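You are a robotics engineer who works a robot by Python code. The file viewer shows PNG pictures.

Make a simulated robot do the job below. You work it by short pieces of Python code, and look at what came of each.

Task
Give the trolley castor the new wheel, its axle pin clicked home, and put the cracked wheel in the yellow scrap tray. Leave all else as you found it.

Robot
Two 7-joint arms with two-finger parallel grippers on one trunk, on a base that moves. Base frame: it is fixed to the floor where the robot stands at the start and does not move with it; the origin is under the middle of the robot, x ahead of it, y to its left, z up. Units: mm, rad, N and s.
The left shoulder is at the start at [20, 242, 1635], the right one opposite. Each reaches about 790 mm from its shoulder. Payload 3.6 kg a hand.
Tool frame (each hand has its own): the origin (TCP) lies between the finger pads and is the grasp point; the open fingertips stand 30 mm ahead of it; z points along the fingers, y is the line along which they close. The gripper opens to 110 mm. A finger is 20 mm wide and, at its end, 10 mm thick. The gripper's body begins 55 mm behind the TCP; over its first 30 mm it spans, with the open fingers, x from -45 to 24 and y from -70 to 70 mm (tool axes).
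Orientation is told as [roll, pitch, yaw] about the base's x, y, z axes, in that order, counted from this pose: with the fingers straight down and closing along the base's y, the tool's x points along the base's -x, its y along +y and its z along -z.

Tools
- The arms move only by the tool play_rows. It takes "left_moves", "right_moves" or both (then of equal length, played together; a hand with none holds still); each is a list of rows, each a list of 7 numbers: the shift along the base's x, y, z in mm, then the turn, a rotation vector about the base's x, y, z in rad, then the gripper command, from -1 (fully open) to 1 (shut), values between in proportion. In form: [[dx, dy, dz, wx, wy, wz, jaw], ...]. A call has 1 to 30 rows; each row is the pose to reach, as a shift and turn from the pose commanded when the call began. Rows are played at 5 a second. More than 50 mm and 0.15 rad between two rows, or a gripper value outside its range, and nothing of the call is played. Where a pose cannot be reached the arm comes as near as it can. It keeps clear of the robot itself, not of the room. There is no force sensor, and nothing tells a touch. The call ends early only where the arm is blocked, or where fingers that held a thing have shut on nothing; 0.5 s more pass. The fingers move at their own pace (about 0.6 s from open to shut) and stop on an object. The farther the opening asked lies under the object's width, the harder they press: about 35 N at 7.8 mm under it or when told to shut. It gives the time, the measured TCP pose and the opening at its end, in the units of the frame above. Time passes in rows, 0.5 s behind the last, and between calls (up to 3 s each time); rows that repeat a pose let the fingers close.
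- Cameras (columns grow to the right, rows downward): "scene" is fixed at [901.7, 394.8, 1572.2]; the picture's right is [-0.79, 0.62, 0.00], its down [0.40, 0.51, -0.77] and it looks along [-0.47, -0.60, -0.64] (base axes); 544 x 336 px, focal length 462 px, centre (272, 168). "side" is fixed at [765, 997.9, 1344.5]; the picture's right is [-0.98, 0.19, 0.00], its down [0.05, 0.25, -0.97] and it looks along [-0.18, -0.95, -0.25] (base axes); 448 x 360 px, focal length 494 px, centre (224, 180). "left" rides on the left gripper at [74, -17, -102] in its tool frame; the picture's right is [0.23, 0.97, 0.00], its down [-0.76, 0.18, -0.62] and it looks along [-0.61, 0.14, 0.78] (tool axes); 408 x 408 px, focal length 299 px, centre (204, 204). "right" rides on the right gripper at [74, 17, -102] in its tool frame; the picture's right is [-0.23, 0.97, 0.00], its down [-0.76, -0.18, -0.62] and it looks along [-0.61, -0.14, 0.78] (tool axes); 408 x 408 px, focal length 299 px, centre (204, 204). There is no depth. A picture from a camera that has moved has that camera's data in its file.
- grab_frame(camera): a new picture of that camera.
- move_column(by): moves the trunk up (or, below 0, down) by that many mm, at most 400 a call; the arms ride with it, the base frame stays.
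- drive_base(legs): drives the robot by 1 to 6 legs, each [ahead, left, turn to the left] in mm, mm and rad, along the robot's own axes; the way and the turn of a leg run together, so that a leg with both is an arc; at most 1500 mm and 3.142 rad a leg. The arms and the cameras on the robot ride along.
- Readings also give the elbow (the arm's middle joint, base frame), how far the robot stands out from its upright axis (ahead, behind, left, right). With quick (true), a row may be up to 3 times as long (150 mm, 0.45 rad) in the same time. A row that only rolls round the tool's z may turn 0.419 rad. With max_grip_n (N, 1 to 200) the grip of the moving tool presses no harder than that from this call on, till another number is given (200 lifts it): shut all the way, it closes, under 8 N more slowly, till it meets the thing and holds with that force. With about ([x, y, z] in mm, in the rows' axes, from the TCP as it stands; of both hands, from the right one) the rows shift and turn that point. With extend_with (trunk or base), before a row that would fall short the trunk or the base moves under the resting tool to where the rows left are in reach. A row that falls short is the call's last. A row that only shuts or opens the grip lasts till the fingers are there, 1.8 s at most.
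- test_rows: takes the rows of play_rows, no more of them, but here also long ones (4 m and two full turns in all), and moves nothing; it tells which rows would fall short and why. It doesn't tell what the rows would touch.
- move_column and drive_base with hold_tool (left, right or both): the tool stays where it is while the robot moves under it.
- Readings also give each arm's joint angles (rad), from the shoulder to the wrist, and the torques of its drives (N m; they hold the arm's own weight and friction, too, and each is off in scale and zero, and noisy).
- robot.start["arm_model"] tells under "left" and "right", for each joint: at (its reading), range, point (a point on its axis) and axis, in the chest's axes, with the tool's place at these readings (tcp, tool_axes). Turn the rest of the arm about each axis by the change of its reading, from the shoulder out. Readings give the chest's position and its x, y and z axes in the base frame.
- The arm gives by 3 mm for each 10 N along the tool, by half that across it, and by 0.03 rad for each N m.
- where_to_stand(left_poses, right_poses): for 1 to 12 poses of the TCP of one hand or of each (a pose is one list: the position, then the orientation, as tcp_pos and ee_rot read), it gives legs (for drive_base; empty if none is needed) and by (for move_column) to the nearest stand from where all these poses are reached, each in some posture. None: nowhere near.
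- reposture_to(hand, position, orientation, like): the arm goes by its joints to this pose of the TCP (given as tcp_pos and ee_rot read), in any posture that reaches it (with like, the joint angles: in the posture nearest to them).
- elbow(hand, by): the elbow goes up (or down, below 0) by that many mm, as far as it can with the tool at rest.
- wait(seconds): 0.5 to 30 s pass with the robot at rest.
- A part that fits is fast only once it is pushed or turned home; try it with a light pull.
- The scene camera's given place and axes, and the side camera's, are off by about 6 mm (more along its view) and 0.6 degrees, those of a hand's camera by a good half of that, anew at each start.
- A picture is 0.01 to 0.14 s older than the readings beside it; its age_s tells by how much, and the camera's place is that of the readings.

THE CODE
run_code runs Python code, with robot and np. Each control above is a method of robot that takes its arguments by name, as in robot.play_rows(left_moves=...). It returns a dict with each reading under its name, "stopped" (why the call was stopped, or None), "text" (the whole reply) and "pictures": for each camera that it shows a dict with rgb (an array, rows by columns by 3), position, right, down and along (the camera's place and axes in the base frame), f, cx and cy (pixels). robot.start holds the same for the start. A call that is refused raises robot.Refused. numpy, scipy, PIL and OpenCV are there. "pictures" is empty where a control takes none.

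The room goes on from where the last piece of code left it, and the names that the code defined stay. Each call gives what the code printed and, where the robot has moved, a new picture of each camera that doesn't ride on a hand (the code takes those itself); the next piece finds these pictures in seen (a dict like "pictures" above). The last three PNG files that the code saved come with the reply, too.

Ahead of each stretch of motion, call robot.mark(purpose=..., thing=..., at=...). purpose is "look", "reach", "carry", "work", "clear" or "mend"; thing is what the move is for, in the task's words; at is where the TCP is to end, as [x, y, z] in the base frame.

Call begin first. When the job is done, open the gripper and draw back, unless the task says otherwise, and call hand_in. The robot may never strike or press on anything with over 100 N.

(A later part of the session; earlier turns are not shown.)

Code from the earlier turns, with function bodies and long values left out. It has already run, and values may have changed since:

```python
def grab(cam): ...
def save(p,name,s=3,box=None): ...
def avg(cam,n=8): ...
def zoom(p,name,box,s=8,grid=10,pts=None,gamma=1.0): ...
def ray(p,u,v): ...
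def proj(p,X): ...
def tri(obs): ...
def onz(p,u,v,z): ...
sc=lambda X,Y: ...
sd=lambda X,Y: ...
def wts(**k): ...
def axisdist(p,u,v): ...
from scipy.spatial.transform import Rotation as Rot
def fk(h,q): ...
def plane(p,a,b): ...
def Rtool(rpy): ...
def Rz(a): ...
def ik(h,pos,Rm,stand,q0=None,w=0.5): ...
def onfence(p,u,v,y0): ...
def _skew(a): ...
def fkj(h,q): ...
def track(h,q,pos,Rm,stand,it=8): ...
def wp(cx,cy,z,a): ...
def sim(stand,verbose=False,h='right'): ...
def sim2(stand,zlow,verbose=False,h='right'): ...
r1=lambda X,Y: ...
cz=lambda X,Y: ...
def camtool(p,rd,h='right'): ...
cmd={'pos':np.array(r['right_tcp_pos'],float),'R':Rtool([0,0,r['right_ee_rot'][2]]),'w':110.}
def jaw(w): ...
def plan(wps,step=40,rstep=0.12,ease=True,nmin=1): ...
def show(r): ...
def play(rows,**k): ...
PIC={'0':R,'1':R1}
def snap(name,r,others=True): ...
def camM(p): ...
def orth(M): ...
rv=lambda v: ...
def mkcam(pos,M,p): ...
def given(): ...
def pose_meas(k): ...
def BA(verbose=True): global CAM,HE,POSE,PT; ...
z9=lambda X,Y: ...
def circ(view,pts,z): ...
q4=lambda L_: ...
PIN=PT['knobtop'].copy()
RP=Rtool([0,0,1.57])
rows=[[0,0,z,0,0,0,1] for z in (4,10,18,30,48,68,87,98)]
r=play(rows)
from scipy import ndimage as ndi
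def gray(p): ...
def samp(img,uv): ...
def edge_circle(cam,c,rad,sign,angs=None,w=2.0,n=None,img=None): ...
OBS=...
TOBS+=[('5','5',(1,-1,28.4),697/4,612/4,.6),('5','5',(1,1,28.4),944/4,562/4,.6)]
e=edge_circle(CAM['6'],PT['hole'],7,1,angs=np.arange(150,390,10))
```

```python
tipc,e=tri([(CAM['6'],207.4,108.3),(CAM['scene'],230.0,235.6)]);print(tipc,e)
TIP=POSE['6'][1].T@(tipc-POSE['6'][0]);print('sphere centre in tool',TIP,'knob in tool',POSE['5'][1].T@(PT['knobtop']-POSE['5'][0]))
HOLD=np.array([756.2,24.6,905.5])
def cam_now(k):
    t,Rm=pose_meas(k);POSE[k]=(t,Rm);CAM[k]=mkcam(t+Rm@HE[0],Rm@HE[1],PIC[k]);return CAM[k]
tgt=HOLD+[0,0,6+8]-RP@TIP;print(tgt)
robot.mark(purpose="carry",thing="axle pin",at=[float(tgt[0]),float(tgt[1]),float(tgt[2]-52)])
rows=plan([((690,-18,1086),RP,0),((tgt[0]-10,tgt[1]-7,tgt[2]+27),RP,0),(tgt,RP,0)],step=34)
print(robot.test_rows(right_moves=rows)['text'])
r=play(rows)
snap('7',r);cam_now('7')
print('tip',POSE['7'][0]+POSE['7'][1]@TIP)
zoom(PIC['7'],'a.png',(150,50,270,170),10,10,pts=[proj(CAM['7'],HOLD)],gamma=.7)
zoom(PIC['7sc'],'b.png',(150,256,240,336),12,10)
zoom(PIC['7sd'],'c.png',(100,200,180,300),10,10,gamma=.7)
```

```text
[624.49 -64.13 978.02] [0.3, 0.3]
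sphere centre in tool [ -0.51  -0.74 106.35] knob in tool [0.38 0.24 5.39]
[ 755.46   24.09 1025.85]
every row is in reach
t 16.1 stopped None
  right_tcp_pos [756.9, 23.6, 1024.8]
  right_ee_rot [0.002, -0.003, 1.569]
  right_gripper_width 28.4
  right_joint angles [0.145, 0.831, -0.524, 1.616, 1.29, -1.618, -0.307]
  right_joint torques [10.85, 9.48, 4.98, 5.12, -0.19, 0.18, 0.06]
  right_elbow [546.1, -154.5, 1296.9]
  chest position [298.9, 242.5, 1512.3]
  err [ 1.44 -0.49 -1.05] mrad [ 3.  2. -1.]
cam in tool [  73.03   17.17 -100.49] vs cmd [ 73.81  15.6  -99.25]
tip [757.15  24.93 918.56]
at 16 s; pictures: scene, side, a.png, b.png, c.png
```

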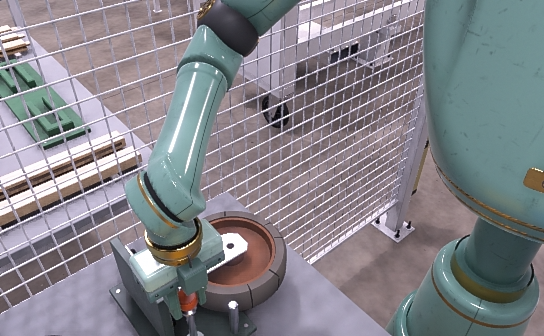

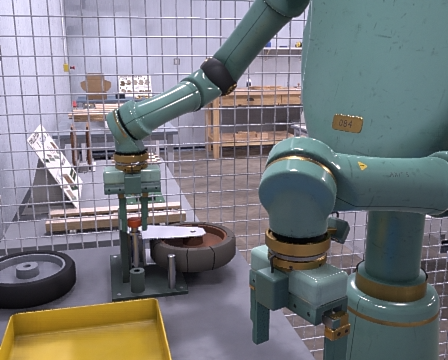

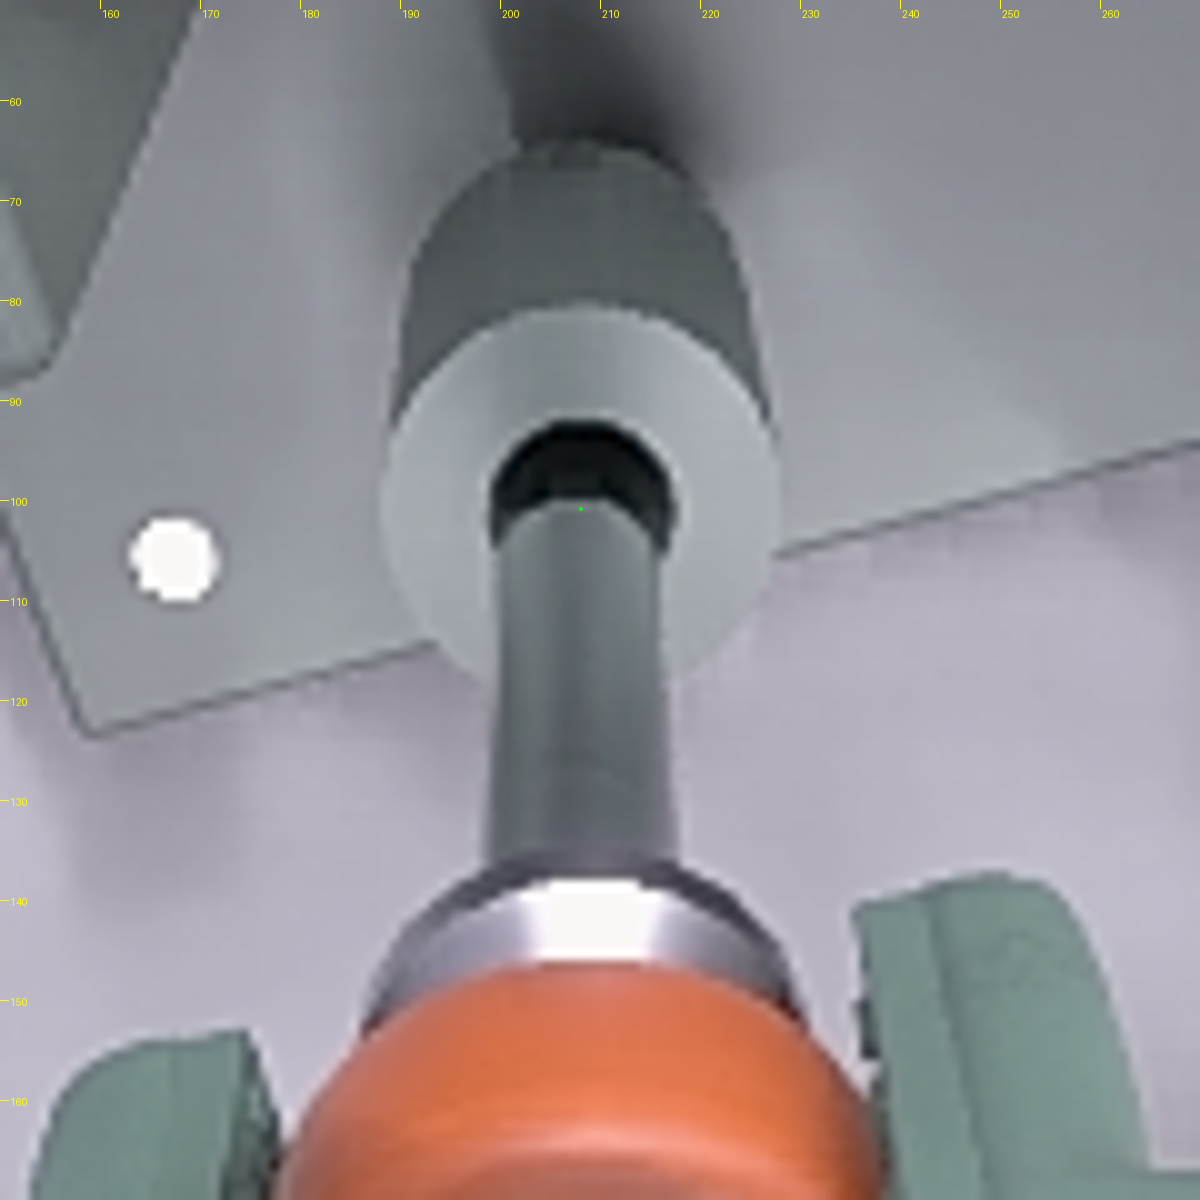

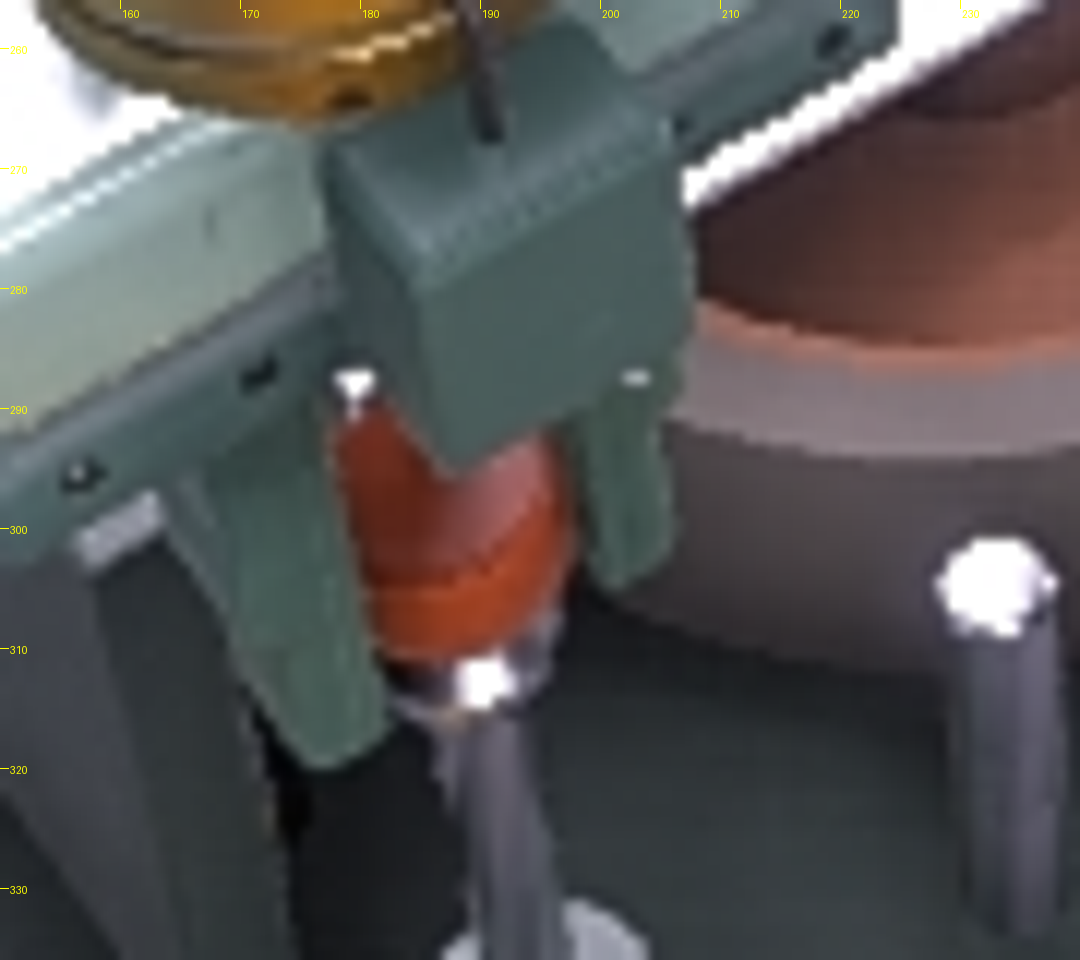

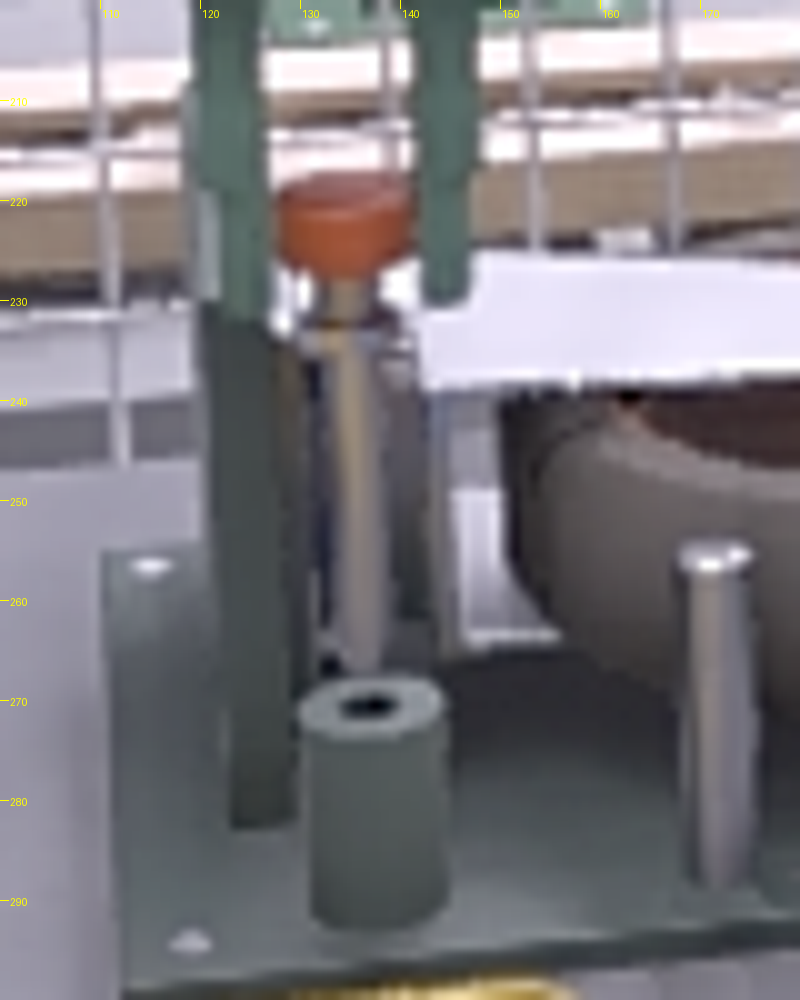

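```python
rows=[[-.7,-.2,z,0,0,0,1] for z in (-6,-16,-30,-43,-50,-52.5)]
r=play(rows)
snap('8',r);cam_now('8')
print('tip',POSE['8'][0]+POSE['8'][1]@TIP)
zoom(PIC['8'],'a.png',(0,0,408,300),4,20,gamma=.8)
zoom(PIC['8sd'],'c.png',(100,200,180,300),10,10,gamma=.7)
```

```text
t 17.7 stopped None
  right_tcp_pos [757.2, 24.4, 972.5]
  right_ee_rot [0.002, -0.003, 1.569]
  right_gripper_width 28.4
  right_joint angles [0.147, 0.721, -0.532, 1.422, 1.164, -1.48, -0.45]
  right_joint torques [11.1, 8.67, 3.89, 5.33, -0.1, 0.02, 0.07]
  right_elbow [538.4, -129.6, 1277.1]
  chest position [300.2, 242.9, 1512.5]
  err [ 2.44  0.51 -0.85] mrad [ 3.  2. -1.]
cam in tool [  75.13   18.47 -101.19] vs cmd [  74.91   15.9  -100.15]
tip [756.96  24.72 866.55]
at 18 s; pictures: scene, side, a.png, c.png
```

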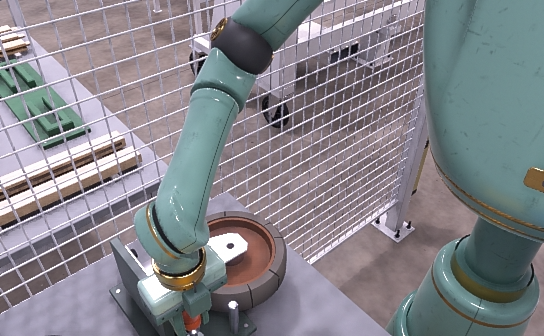

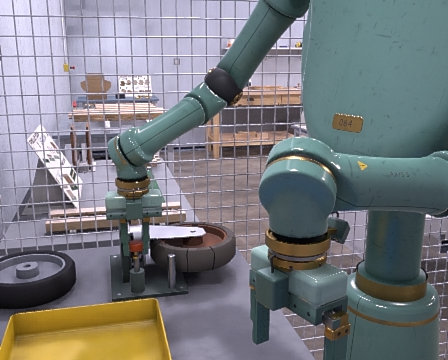

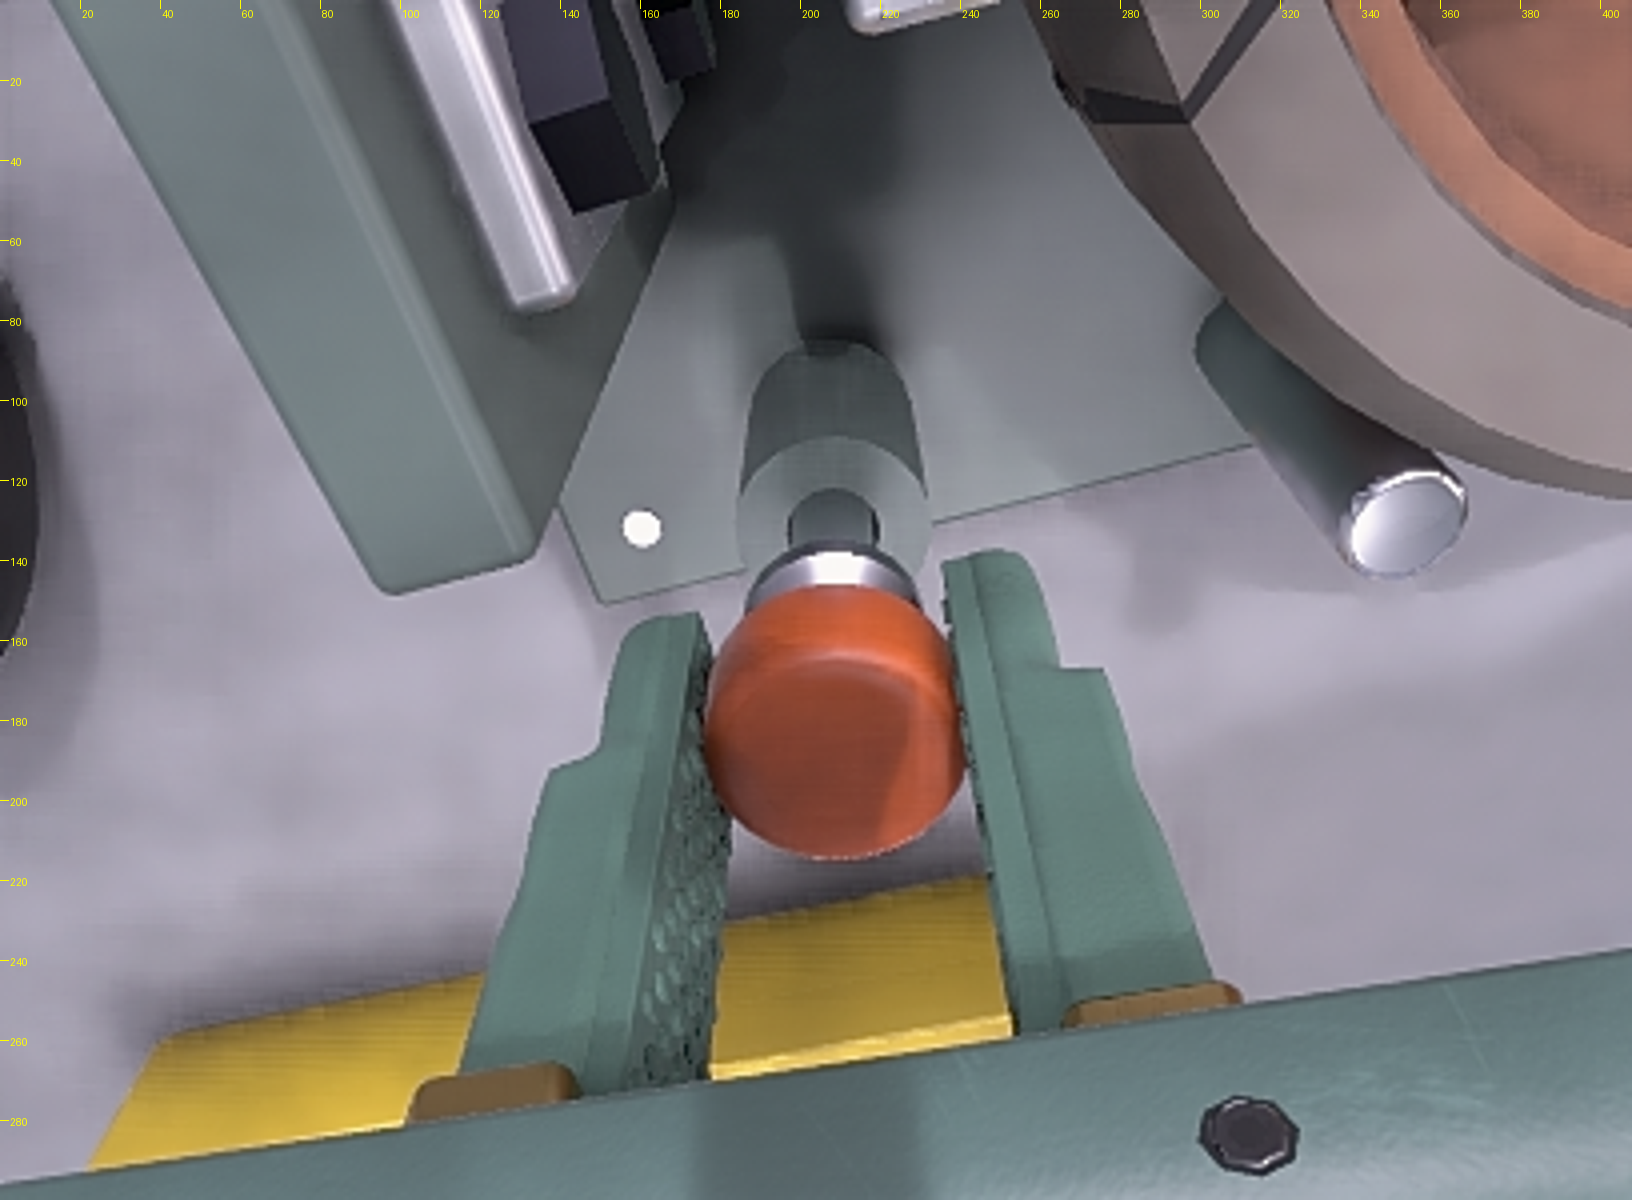

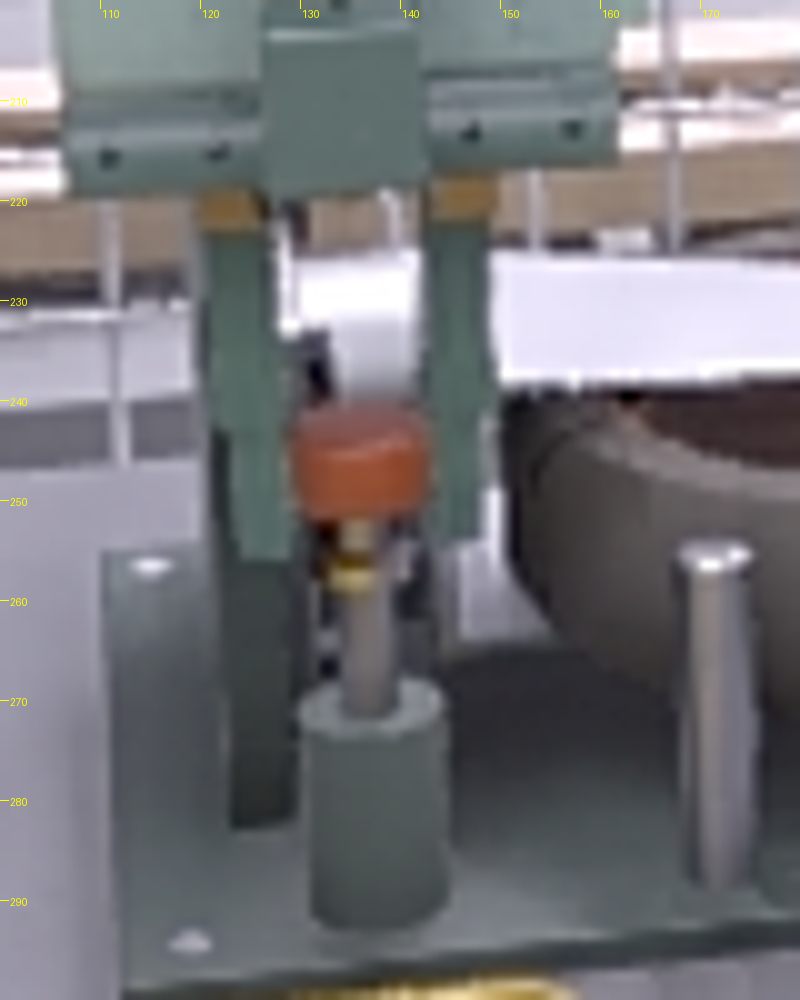

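```python
OBS+=[('7','holder',208.3,100.9,.4),('7','screw_nb',167.45,105.95,.3),('7','base_nb',158.8,124.2,.5),('8','screw_nb',641.5/4,528/4,.3),('8','base_nb',602/4,605/4,.5),('8','post_near',1408/4,526/4,.8),('8','plate_top_near_back',386/4,599/4,1)]
BA(False);print({k:PT[k] for k in ['knobtop','holder','hole','post_near','newhub','base_nb']},HE[0])
HOLE=PT['hole'].copy()
import matplotlib; matplotlib.use('Agg'); import matplotlib.pyplot as plt
fig,ax=plt.subplots(2,1,figsize=(14,10))
for v,a in [('4',60),('4',100),('4',170),('4',200),('5',100),('5',190),('3',60),('3',180),('scene',230),('scene',170)]:
    rr=np.arange(50,108,.1);d=np.array([np.cos(np.radians(a)),np.sin(np.radians(a)),0])
    ax[0].plot(rr,samp(gray(CAM[v]),proj(CAM[v],np.array([HOLE[0],HOLE[1],942])+rr[:,None]*d)),label=f'{v} {a}')
    zz=np.arange(910,950,.1)
    ax[1].plot(zz,samp(gray(CAM[v]),proj(CAM[v],np.array([HOLE[0],HOLE[1],0])+72*d+zz[:,None]*[0,0,1])))
ax[0].legend();ax[0].grid();ax[1].grid();plt.savefig('a.png');plt.close()
def on_vert(cam,u,v,xy):
    o,d=ray(cam,u,v);t=((np.array(xy)-o[:2])@d[:2])/(d[:2]@d[:2]);return o+d*t
fb=PT['fork_far_back'];nb=PT['fork_near_back']
print('lower plate far corner',on_vert(CAM['4'],95/4,176/4,fb[:2]),on_vert(CAM['4'],104/4,192/4,fb[:2]+[-4,0]),on_vert(CAM['3'],243/4,115/4,fb[:2]))
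print('side lower plate',on_vert(CAM['side'],*sd(540,679)[1:],nb[:2]),on_vert(CAM['side'],*sd(540,698)[1:],nb[:2]),'upper',on_vert(CAM['side'],*sd(540,428)[1:],nb[:2]),on_vert(CAM['side'],*sd(540,447)[1:],nb[:2]))
print('tyre bottom',on_vert(CAM['side'],*sd(975,772)[1:],HOLE[:2]+94*np.array([.13,.99])),'top',on_vert(CAM['side'],*sd(975,556)[1:],HOLE[:2]+94*np.array([.13,.99])))
print('far post',circ('4',q4([(128,10),(150,48),(200,71),(238,50),(243,20)]),934))
print('tray',onz(CAM['1'],(1505-816)/2,468/2,900.6))
```

```text
{'knobtop': array([624.86, -65.05, 982.41]), 'holder': array([756.26,  24.71, 905.43]), 'hole': array([624.76, -65.24, 950.03]), 'post_near': array([683.69,  26.36, 934.29]), 'newhub': array([987.6 , -47.65, 906.4 ]), 'base_nb': array([809.42,  51.7 , 859.31])} [  76.36   15.62 -100.4 ]
Traceback (most recent call last):
  File "code25", line 5, in <module>
    import matplotlib; matplotlib.use('Agg'); import matplotlib.pyplot as plt
    ^^^^^^^^^^^^^^^^^
ModuleNotFoundError: No module named 'matplotlib'
at 18 s; pictures: none, as the robot has not moved
```

```python
from scipy.signal import find_peaks
def edges(I,x,th=4):
    G=ndi.gaussian_filter1d(I,2,order=1)/(x[1]-x[0]);pk,_=find_peaks(np.abs(G),height=th)
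    return [(round(float(x[i]),1),int(G[i])) for i in pk]
for v,a in [('4',100),('4',170),('4',200),('4',310),('5',100),('5',195),('3',65),('3',175),('scene',230),('scene',170)]:
    rr=np.arange(69,104,.1);d=np.array([np.cos(np.radians(a)),np.sin(np.radians(a)),0])
    print(v,a,'r',edges(samp(gray(CAM[v]),proj(CAM[v],np.array([HOLE[0],HOLE[1],942])+rr[:,None]*d)),rr,6))
    zz=np.arange(912,946,.1)
    print('     z',edges(samp(gray(CAM[v]),proj(CAM[v],np.array([HOLE[0],HOLE[1],0])+72*d+zz[:,None]*[0,0,1])),zz,3))
def on_vert(cam,u,v,xy):
    o,d=ray(cam,u,v);t=((np.array(xy)-o[:2])@d[:2])/(d[:2]@d[:2]);return o+d*t
fb=PT['fork_far_back'];nb=PT['fork_near_back']
print('lower plate far corner',on_vert(CAM['4'],95/4,176/4,fb[:2]),on_vert(CAM['4'],104/4,192/4,fb[:2]+[-4,0]),on_vert(CAM['3'],243/4,115/4,fb[:2]))
print('side lower plate',on_vert(CAM['side'],*sd(540,679)[1:],nb[:2]),on_vert(CAM['side'],*sd(540,698)[1:],nb[:2]),'upper',on_vert(CAM['side'],*sd(540,428)[1:],nb[:2]),on_vert(CAM['side'],*sd(540,447)[1:],nb[:2]))
print('tyre bottom',on_vert(CAM['side'],*sd(975,772)[1:],HOLE[:2]+94*np.array([.13,.99])),'top',on_vert(CAM['side'],*sd(975,556)[1:],HOLE[:2]+94*np.array([.13,.99])))
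print('far post',circ('4',q4([(128,10),(150,48),(200,71),(238,50),(243,20)]),934))
print('tray',onz(CAM['1'],(1505-816)/2,468/2,900.6))
zoom(PIC['5'],'a.png',(190,80,290,140),14,10)
```

```text
4 100 r [(69.8, -9), (71.2, 52), (72.6, -11), (75.0, 12), (76.3, -53), (77.8, 6), (78.6, -6), (80.1, 65), (81.4, -17), (94.1, 29)]
     z [(914.2, -4), (918.4, -3), (920.3, 6), (922.0, -37), (923.7, 8), (939.7, -11), (941.1, 52), (942.6, -9), (945.2, 22)]
4 170 r [(71.1, -18), (71.9, 99), (73.0, -13), (75.9, 7), (77.1, -59), (78.0, 15), (78.7, -13), (79.5, 114), (80.3, -27), (93.6, -28), (94.6, 71), (96.9, -110), (97.7, 20)]
     z [(918.0, -18), (920.7, 3), (940.4, -5), (942.1, 68), (943.8, -21)]
4 200 r [(71.9, -23), (72.6, 136), (73.3, -30), (75.7, -6), (77.4, -90), (78.1, 21), (78.6, -16), (79.3, 125), (80.1, -13), (93.2, -26), (96.3, 88), (97.1, -10), (98.2, 6), (98.8, -25), (99.9, -40)]
     z [(941.8, -11), (943.8, 30), (945.6, 32)]
4 310 r [(73.0, 80), (73.7, -6), (77.8, -62), (78.4, 12), (79.4, 97), (80.1, -19), (81.5, -7), (93.4, -21), (97.0, -42), (97.7, 8), (100.4, 6), (103.0, -14), (103.6, 19)]
     z [(945.5, -8)]
5 100 r [(69.8, -12), (70.9, 63), (72.4, -19), (75.5, -10), (76.5, 9), (77.6, -17), (80.2, 6), (83.1, 11), (84.7, -9), (87.4, 7), (96.5, -11), (98.0, 33), (99.4, -20), (100.7, 13)]
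     z [(913.5, 5), (916.5, -7), (918.0, 3), (919.2, -10), (920.3, 5), (921.9, -32), (923.9, 14), (926.0, 3), (927.8, -5), (929.5, 11), (931.6, 7), (933.6, -6), (935.2, -5), (936.6, 6), (939.3, -23), (940.8, 53), (942.4, -11), (944.8, 9), (945.7, -31)]
5 195 r [(71.8, -10), (72.5, 114), (73.2, -12), (76.1, -6), (76.6, 25), (77.2, -136), (77.9, 25), (79.2, 124), (80.0, -12), (93.3, -25), (95.6, 13)]
     z [(912.5, 6), (939.3, 4), (940.6, -6), (942.3, -17), (943.5, 49)]
3 65 r [(70.3, -8), (71.9, 44), (73.3, -11), (76.0, 7), (77.5, -41), (79.9, 51), (81.6, -8), (92.7, -7), (94.3, 37), (95.9, -9)]
     z [(921.5, -8), (924.2, 4), (926.3, -3), (939.3, -6), (941.8, 29), (943.9, -7)]
3 175 r [(70.5, 6), (71.3, -18), (72.2, 78), (73.3, -11), (76.4, 20), (77.4, -88), (78.4, 22), (79.5, 77), (80.5, -19), (93.5, -26), (94.7, -7), (95.8, 43), (97.3, -10), (103.7, -6)]
     z [(912.5, -7), (939.0, -6), (942.9, 24)]
scene 230 r [(70.5, 25), (75.5, -23), (80.5, 24), (84.0, -6), (90.5, -7), (94.0, 31), (97.4, -8)]
     z [(915.4, -27), (936.5, -4), (940.4, 24), (945.4, -22)]
scene 170 r [(69.6, -6), (72.1, 43), (76.8, -35), (79.3, 40), (81.6, -9), (93.1, -18), (95.8, 21), (99.2, -15), (101.3, 8), (103.3, -12)]
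     z [(916.1, -7), (938.4, 4), (942.9, 18)]
lower plate far corner [ 742.3  -134.02  882.55] [ 738.06 -131.96  889.75] [ 742.29 -133.96  882.24]
side lower plate [728.5  -41.07 892.09] [728.7  -41.08 887.51] upper [725.87 -40.95 951.82] [726.07 -40.96 947.35]
tyre bottom [639.54  27.5  892.01] top [638.43  27.64 941.6 ]
far post (array([ 691.02, -150.95,    6.99]), np.float64(0.14))
tray [967.82 410.96 900.6 ]
at 18 s; pictures: a.png
```

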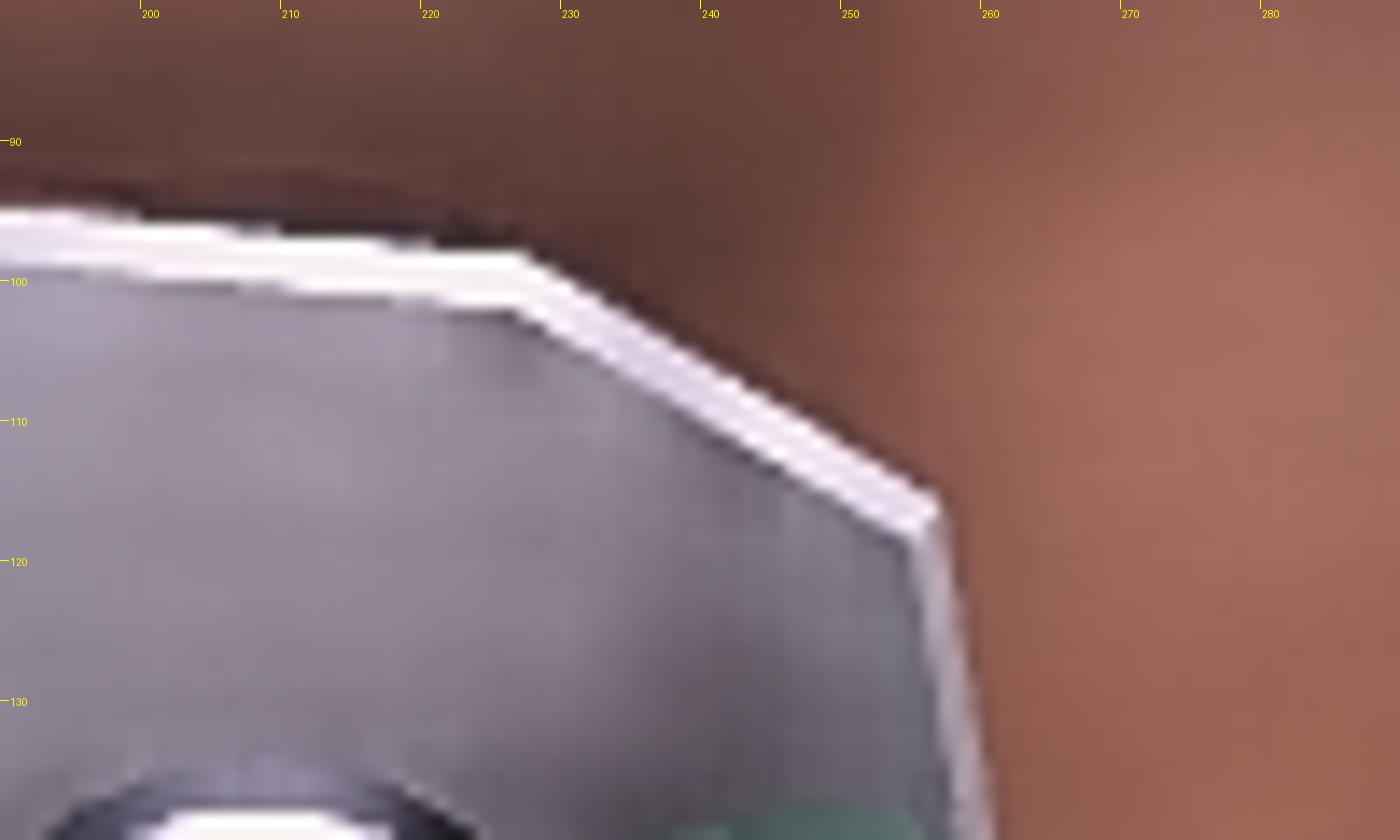

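```python
def dirv(a): return np.array([np.cos(np.radians(a)),np.sin(np.radians(a)),0])
def RA(a): return Rtool([0,0,np.radians(a+90)])
A_IN=5.
G_old=np.array([HOLE[0],HOLE[1],954.3])-85.6*dirv(A_IN)
robot.mark(purpose="clear",thing="axle pin",at=[755,24,1008])
rows=[[0,0,0,0,0,0,jaw(46)],[0,0,6,0,0,0,jaw(46)],[0,0,24,0,0,0,jaw(46)],[-3,-1,36,0,0,0,jaw(46)]]
r=play(rows)
snap('9',r);cam_now('9')
robot.mark(purpose="reach",thing="cracked wheel",at=G_old.tolist())
rows=plan([((660,-22,1011),RA(2),46),(G_old+[12,6,36],RA(A_IN),46),(G_old+[0,0,20],RA(A_IN),46),(G_old,RA(A_IN),46)],step=30)
print(np.array(rows)[:,:3]+cmd['pos']);print(robot.test_rows(right_moves=rows)['text'])
zoom(PIC['9'],'a.png',(130,60,290,220),7,10,gamma=.8)
```

```text
t 19.2 stopped None
  right_tcp_pos [751.7, 23.3, 1009.4]
  right_ee_rot [0.001, -0.004, 1.567]
  right_gripper_width 46.3
  right_joint angles [0.12, 0.796, -0.515, 1.578, 1.239, -1.576, -0.344]
  right_joint torques [10.77, 8.92, 4.24, 4.29, -0.03, 0.01, -0.04]
  right_elbow [539.4, -149.1, 1290.4]
  chest position [299.9, 242.9, 1512.5]
  err [-0.06  0.41  0.05] mrad [ 4.    0.99 -3.  ]
cam in tool [ 74.67  16.31 -99.08] vs cmd [ 74.61  16.5  -98.85]
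[[ 739.56   16.53 1009.93]
 [ 715.1     4.12 1010.65]
 [ 690.56   -7.85 1010.94]
 [ 665.93  -19.32 1011.  ]
 [ 640.48  -30.39 1010.33]
 [ 613.55  -41.24 1007.46]
 [ 587.2   -51.62 1002.45]
 [ 563.55  -61.3   995.44]
 [ 543.47  -70.66  983.36]
 [ 539.49  -72.7   964.47]
 [ 539.49  -72.7   954.3 ]]
every row is in reach
at 19 s; pictures: scene, side, a.png
```

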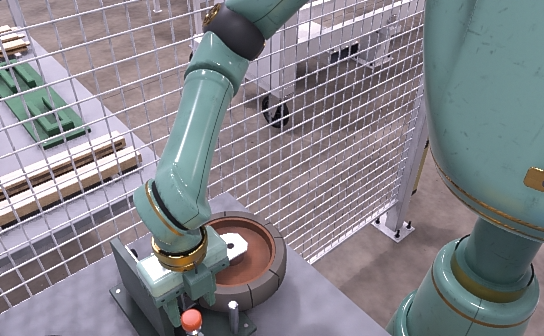

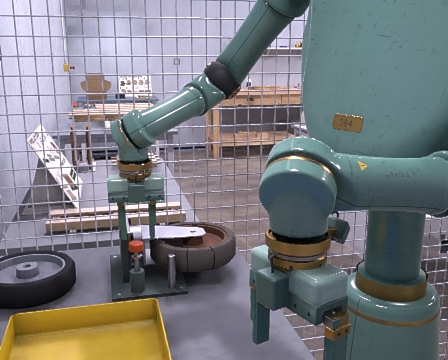

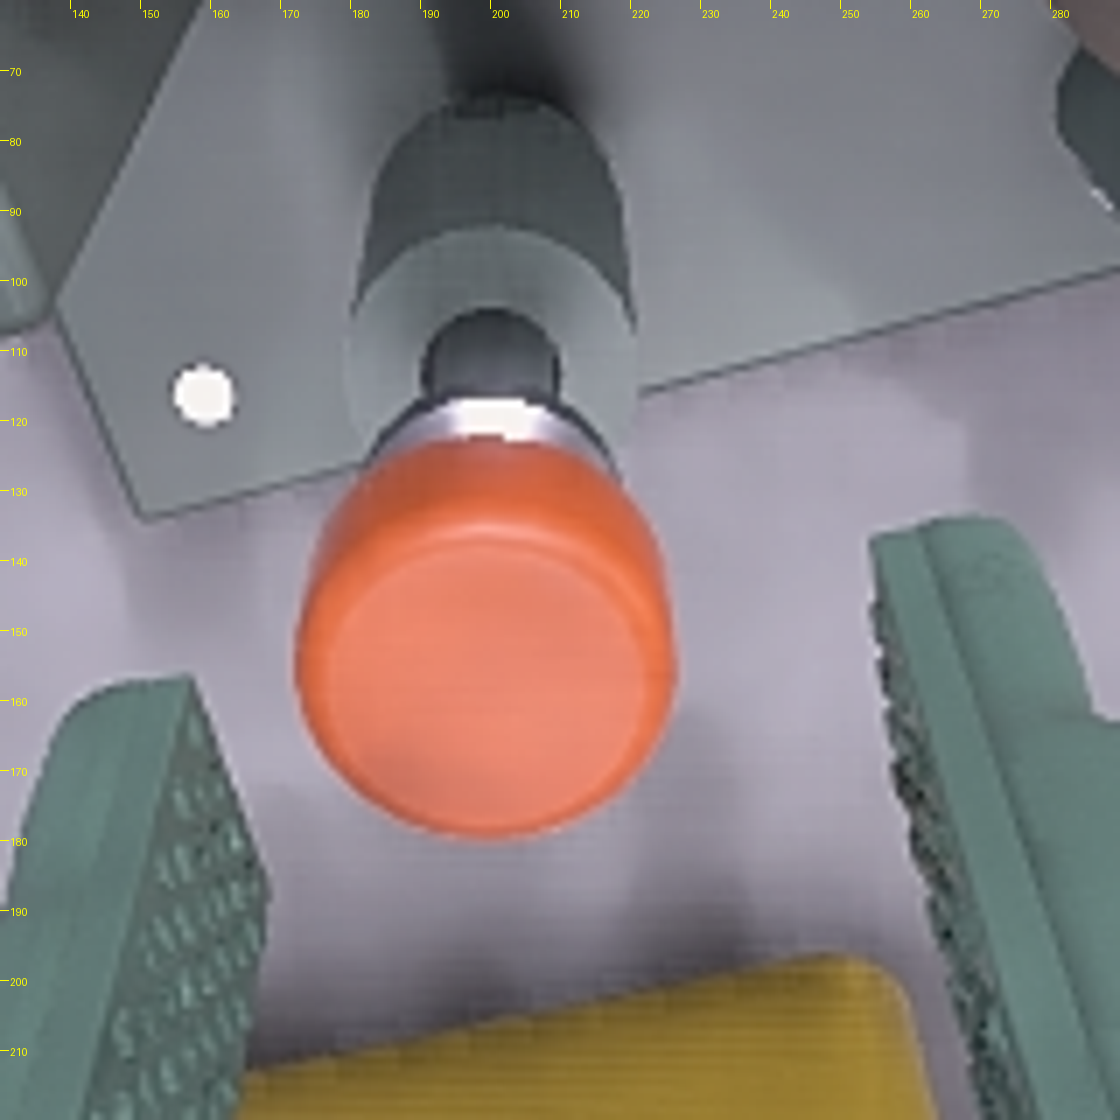

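```python
def absrows(lst):
    return [[float(x) for x in np.r_[np.array(p)-cmd['pos'],Rot.from_matrix(Rm@cmd['R'].T).as_rotvec()]]+[jaw(w)] for p,Rm,w in lst]
G=G_old
pts=[(733,14,1011),(698,-2,1012),(658,-20,1011),(618,-38,1008),(582,-54,1003),(556,-65.5,995),(543,-71,985),G+[0,0,19],G+[0,0,7],G]
rows=absrows([(p,RA(min(A_IN,A_IN*(i+1)/7)),46) for i,p in enumerate(pts)])
r=play(rows)
snap('10',r);cam_now('10')
zoom(PIC['10'],'a.png',(0,0,408,300),4,20,gamma=.8,pts=proj(CAM['10'],np.array(list(PT.values()))))
zoom(PIC['10sd'],'b.png',(130,170,270,290),9,10,gamma=.8)
```

```text
t 21.6 stopped None
  right_tcp_pos [537.7, -72.5, 954.0]
  right_ee_rot [0.002, -0.006, 1.66]
  right_gripper_width 46.3
  right_joint angles [-0.625, 0.998, -0.443, 1.871, 0.768, -0.993, -0.333]
  right_joint torques [-1.88, 6.99, 1.56, 3.73, -0.13, 0.13, 0.06]
  right_elbow [428.0, -244.7, 1354.3]
  chest position [298.5, 242.4, 1513.3]
  err [-1.79  0.2  -0.3 ] mrad [5.8  2.52 1.94]
cam in tool [  75.99   17.09 -101.42] vs cmd [  76.28   18.51 -100.7 ]
at 22 s; pictures: scene, side, a.png, b.png
```

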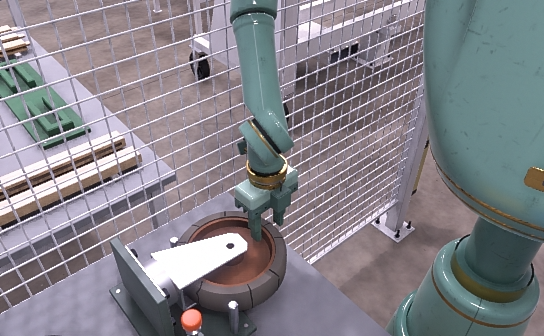

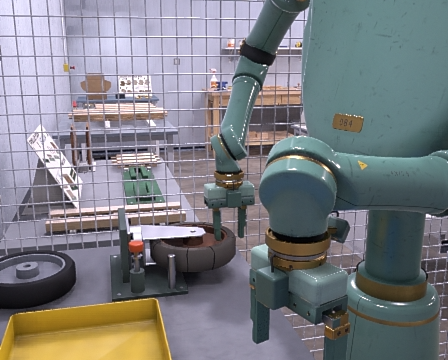

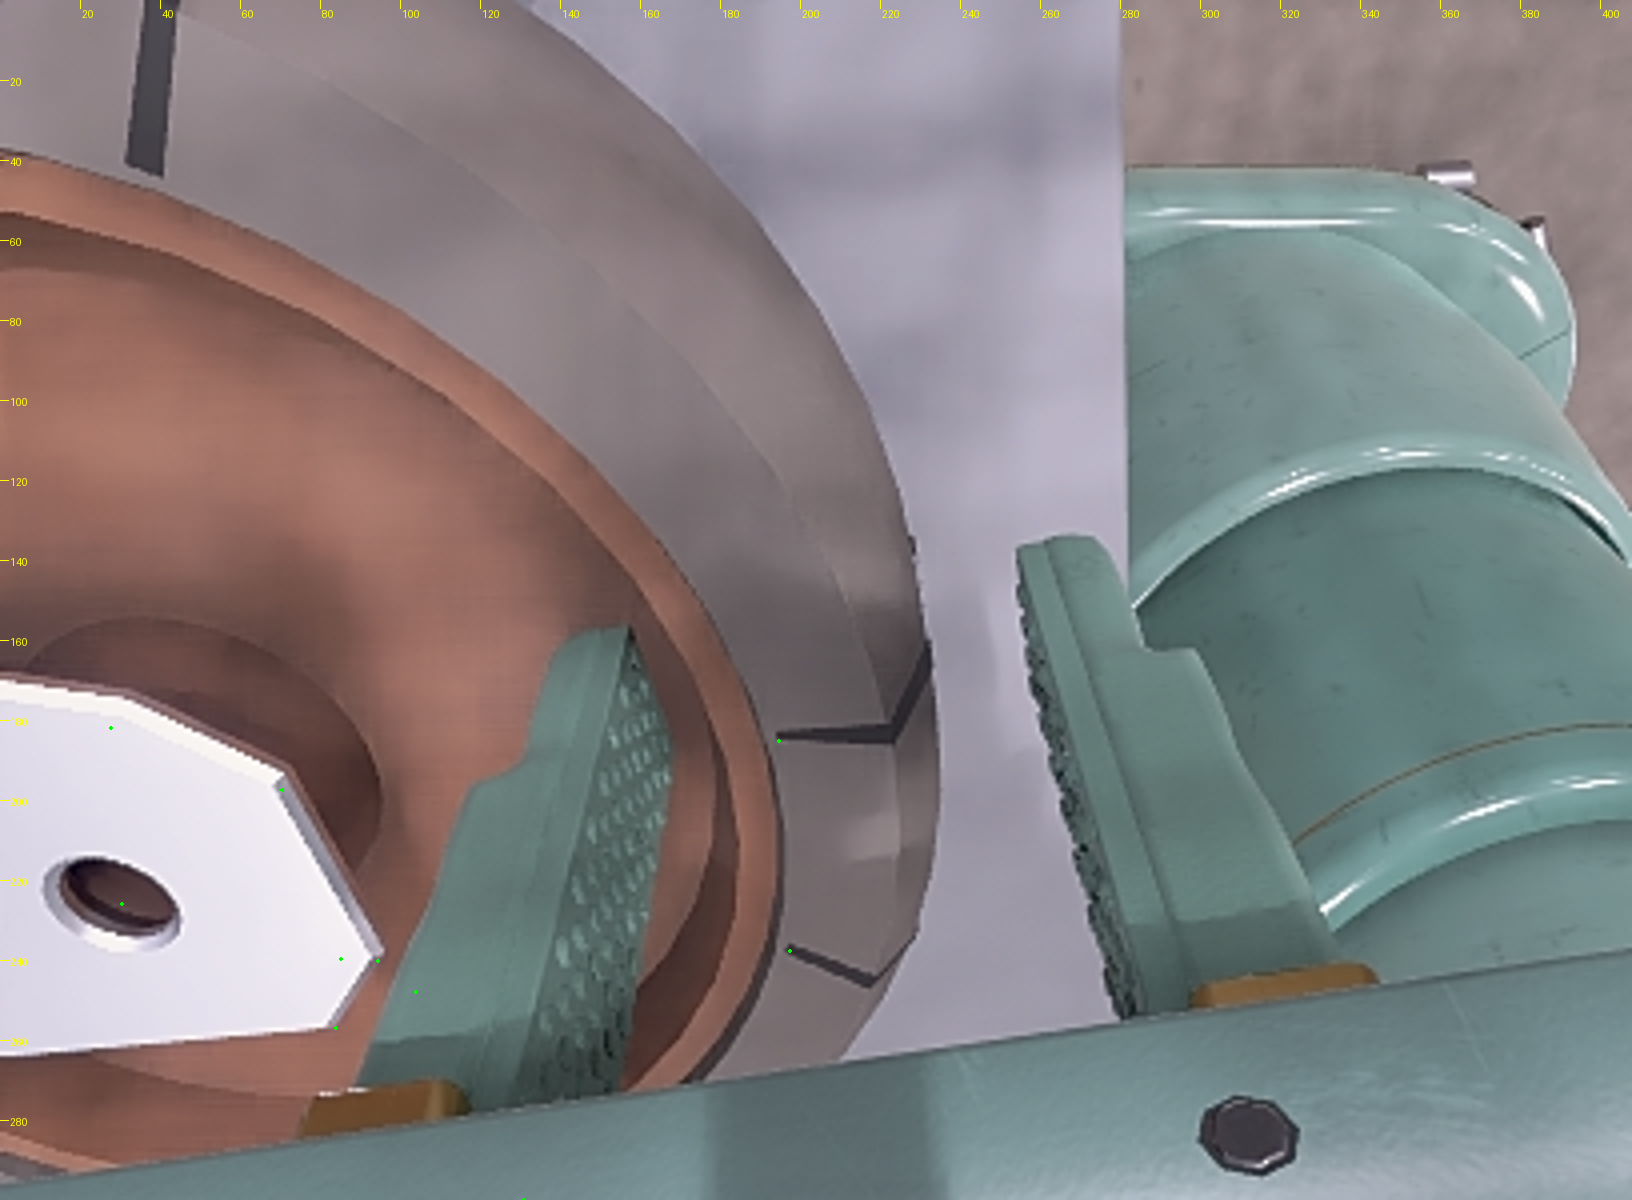

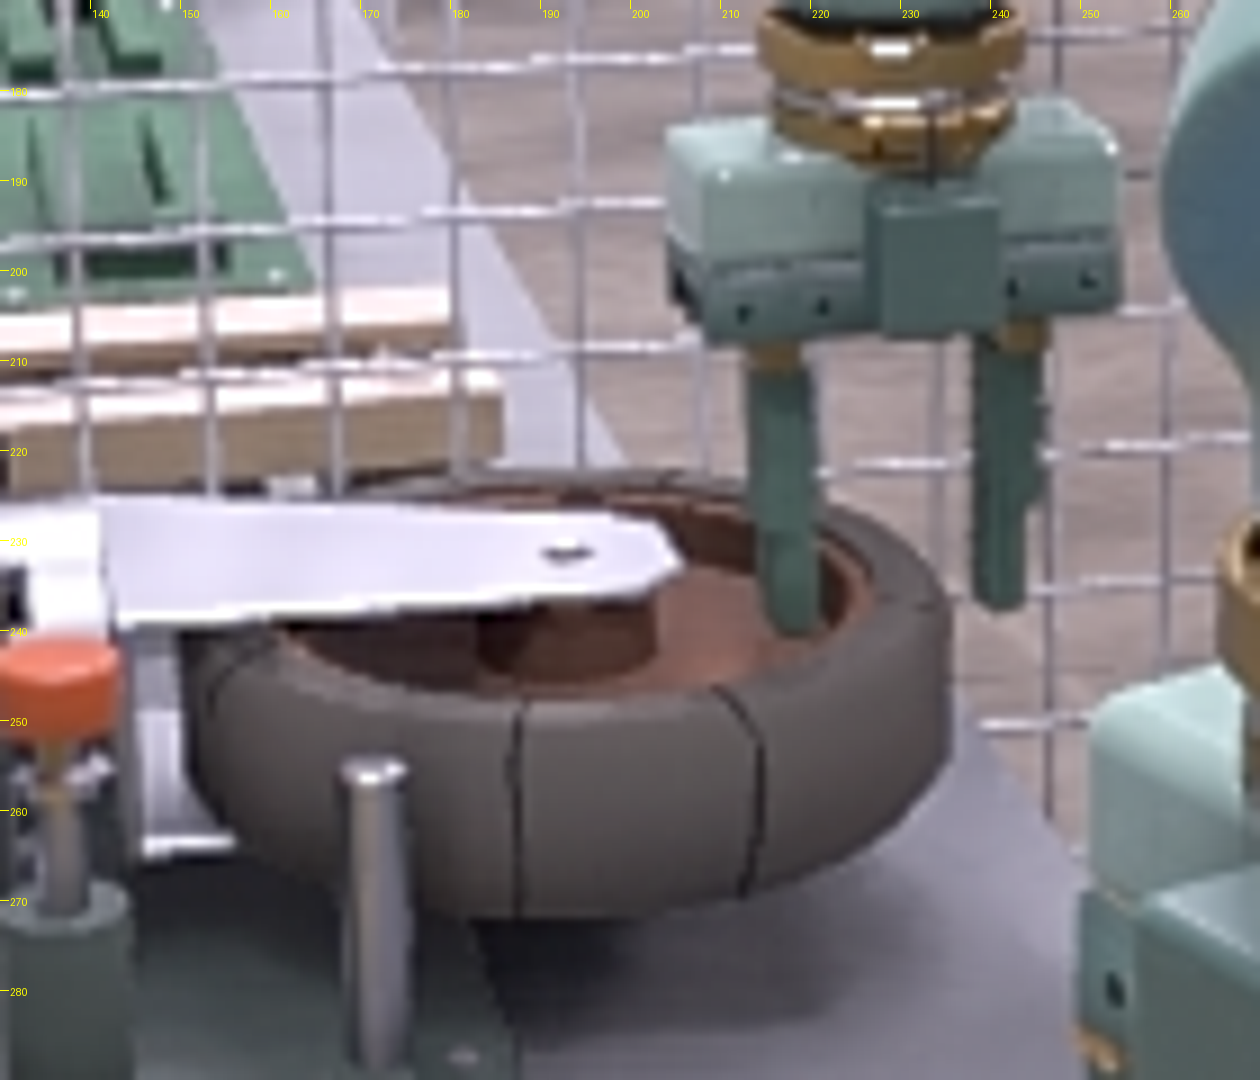

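```python
r=play([[0,0,0,0,0,0,1],[0,0,0,0,0,0,1]])
snap('11',r);cam_now('11')
zoom(PIC['11'],'a.png',(0,0,408,300),4,20,gamma=.8,pts=proj(CAM['11'],np.array(list(PT.values()))))
zoom(PIC['10'],'b.png',(0,140,110,270),10,10,gamma=.7)
zoom(PIC['11'],'c.png',(0,140,110,270),10,10,gamma=.7)
```

```text
t 22.4 stopped None
  right_tcp_pos [539.2, -72.1, 953.8]
  right_ee_rot [-0.002, -0.005, 1.662]
  right_gripper_width 27.0
  right_joint angles [-0.627, 0.998, -0.443, 1.873, 0.764, -0.991, -0.333]
  right_joint torques [-2.47, 6.96, 0.46, 4.0, 0.14, -0.31, 0.11]
  right_elbow [428.0, -244.7, 1354.3]
  chest position [299.8, 242.1, 1513.6]
  err [-0.29  0.6  -0.5 ] mrad [ 5.16 -1.55  3.93]
cam in tool [  74.14   18.07 -101.01] vs cmd [  74.1    18.21 -100.1 ]
at 22 s; pictures: scene, side, a.png, b.png, c.png
```

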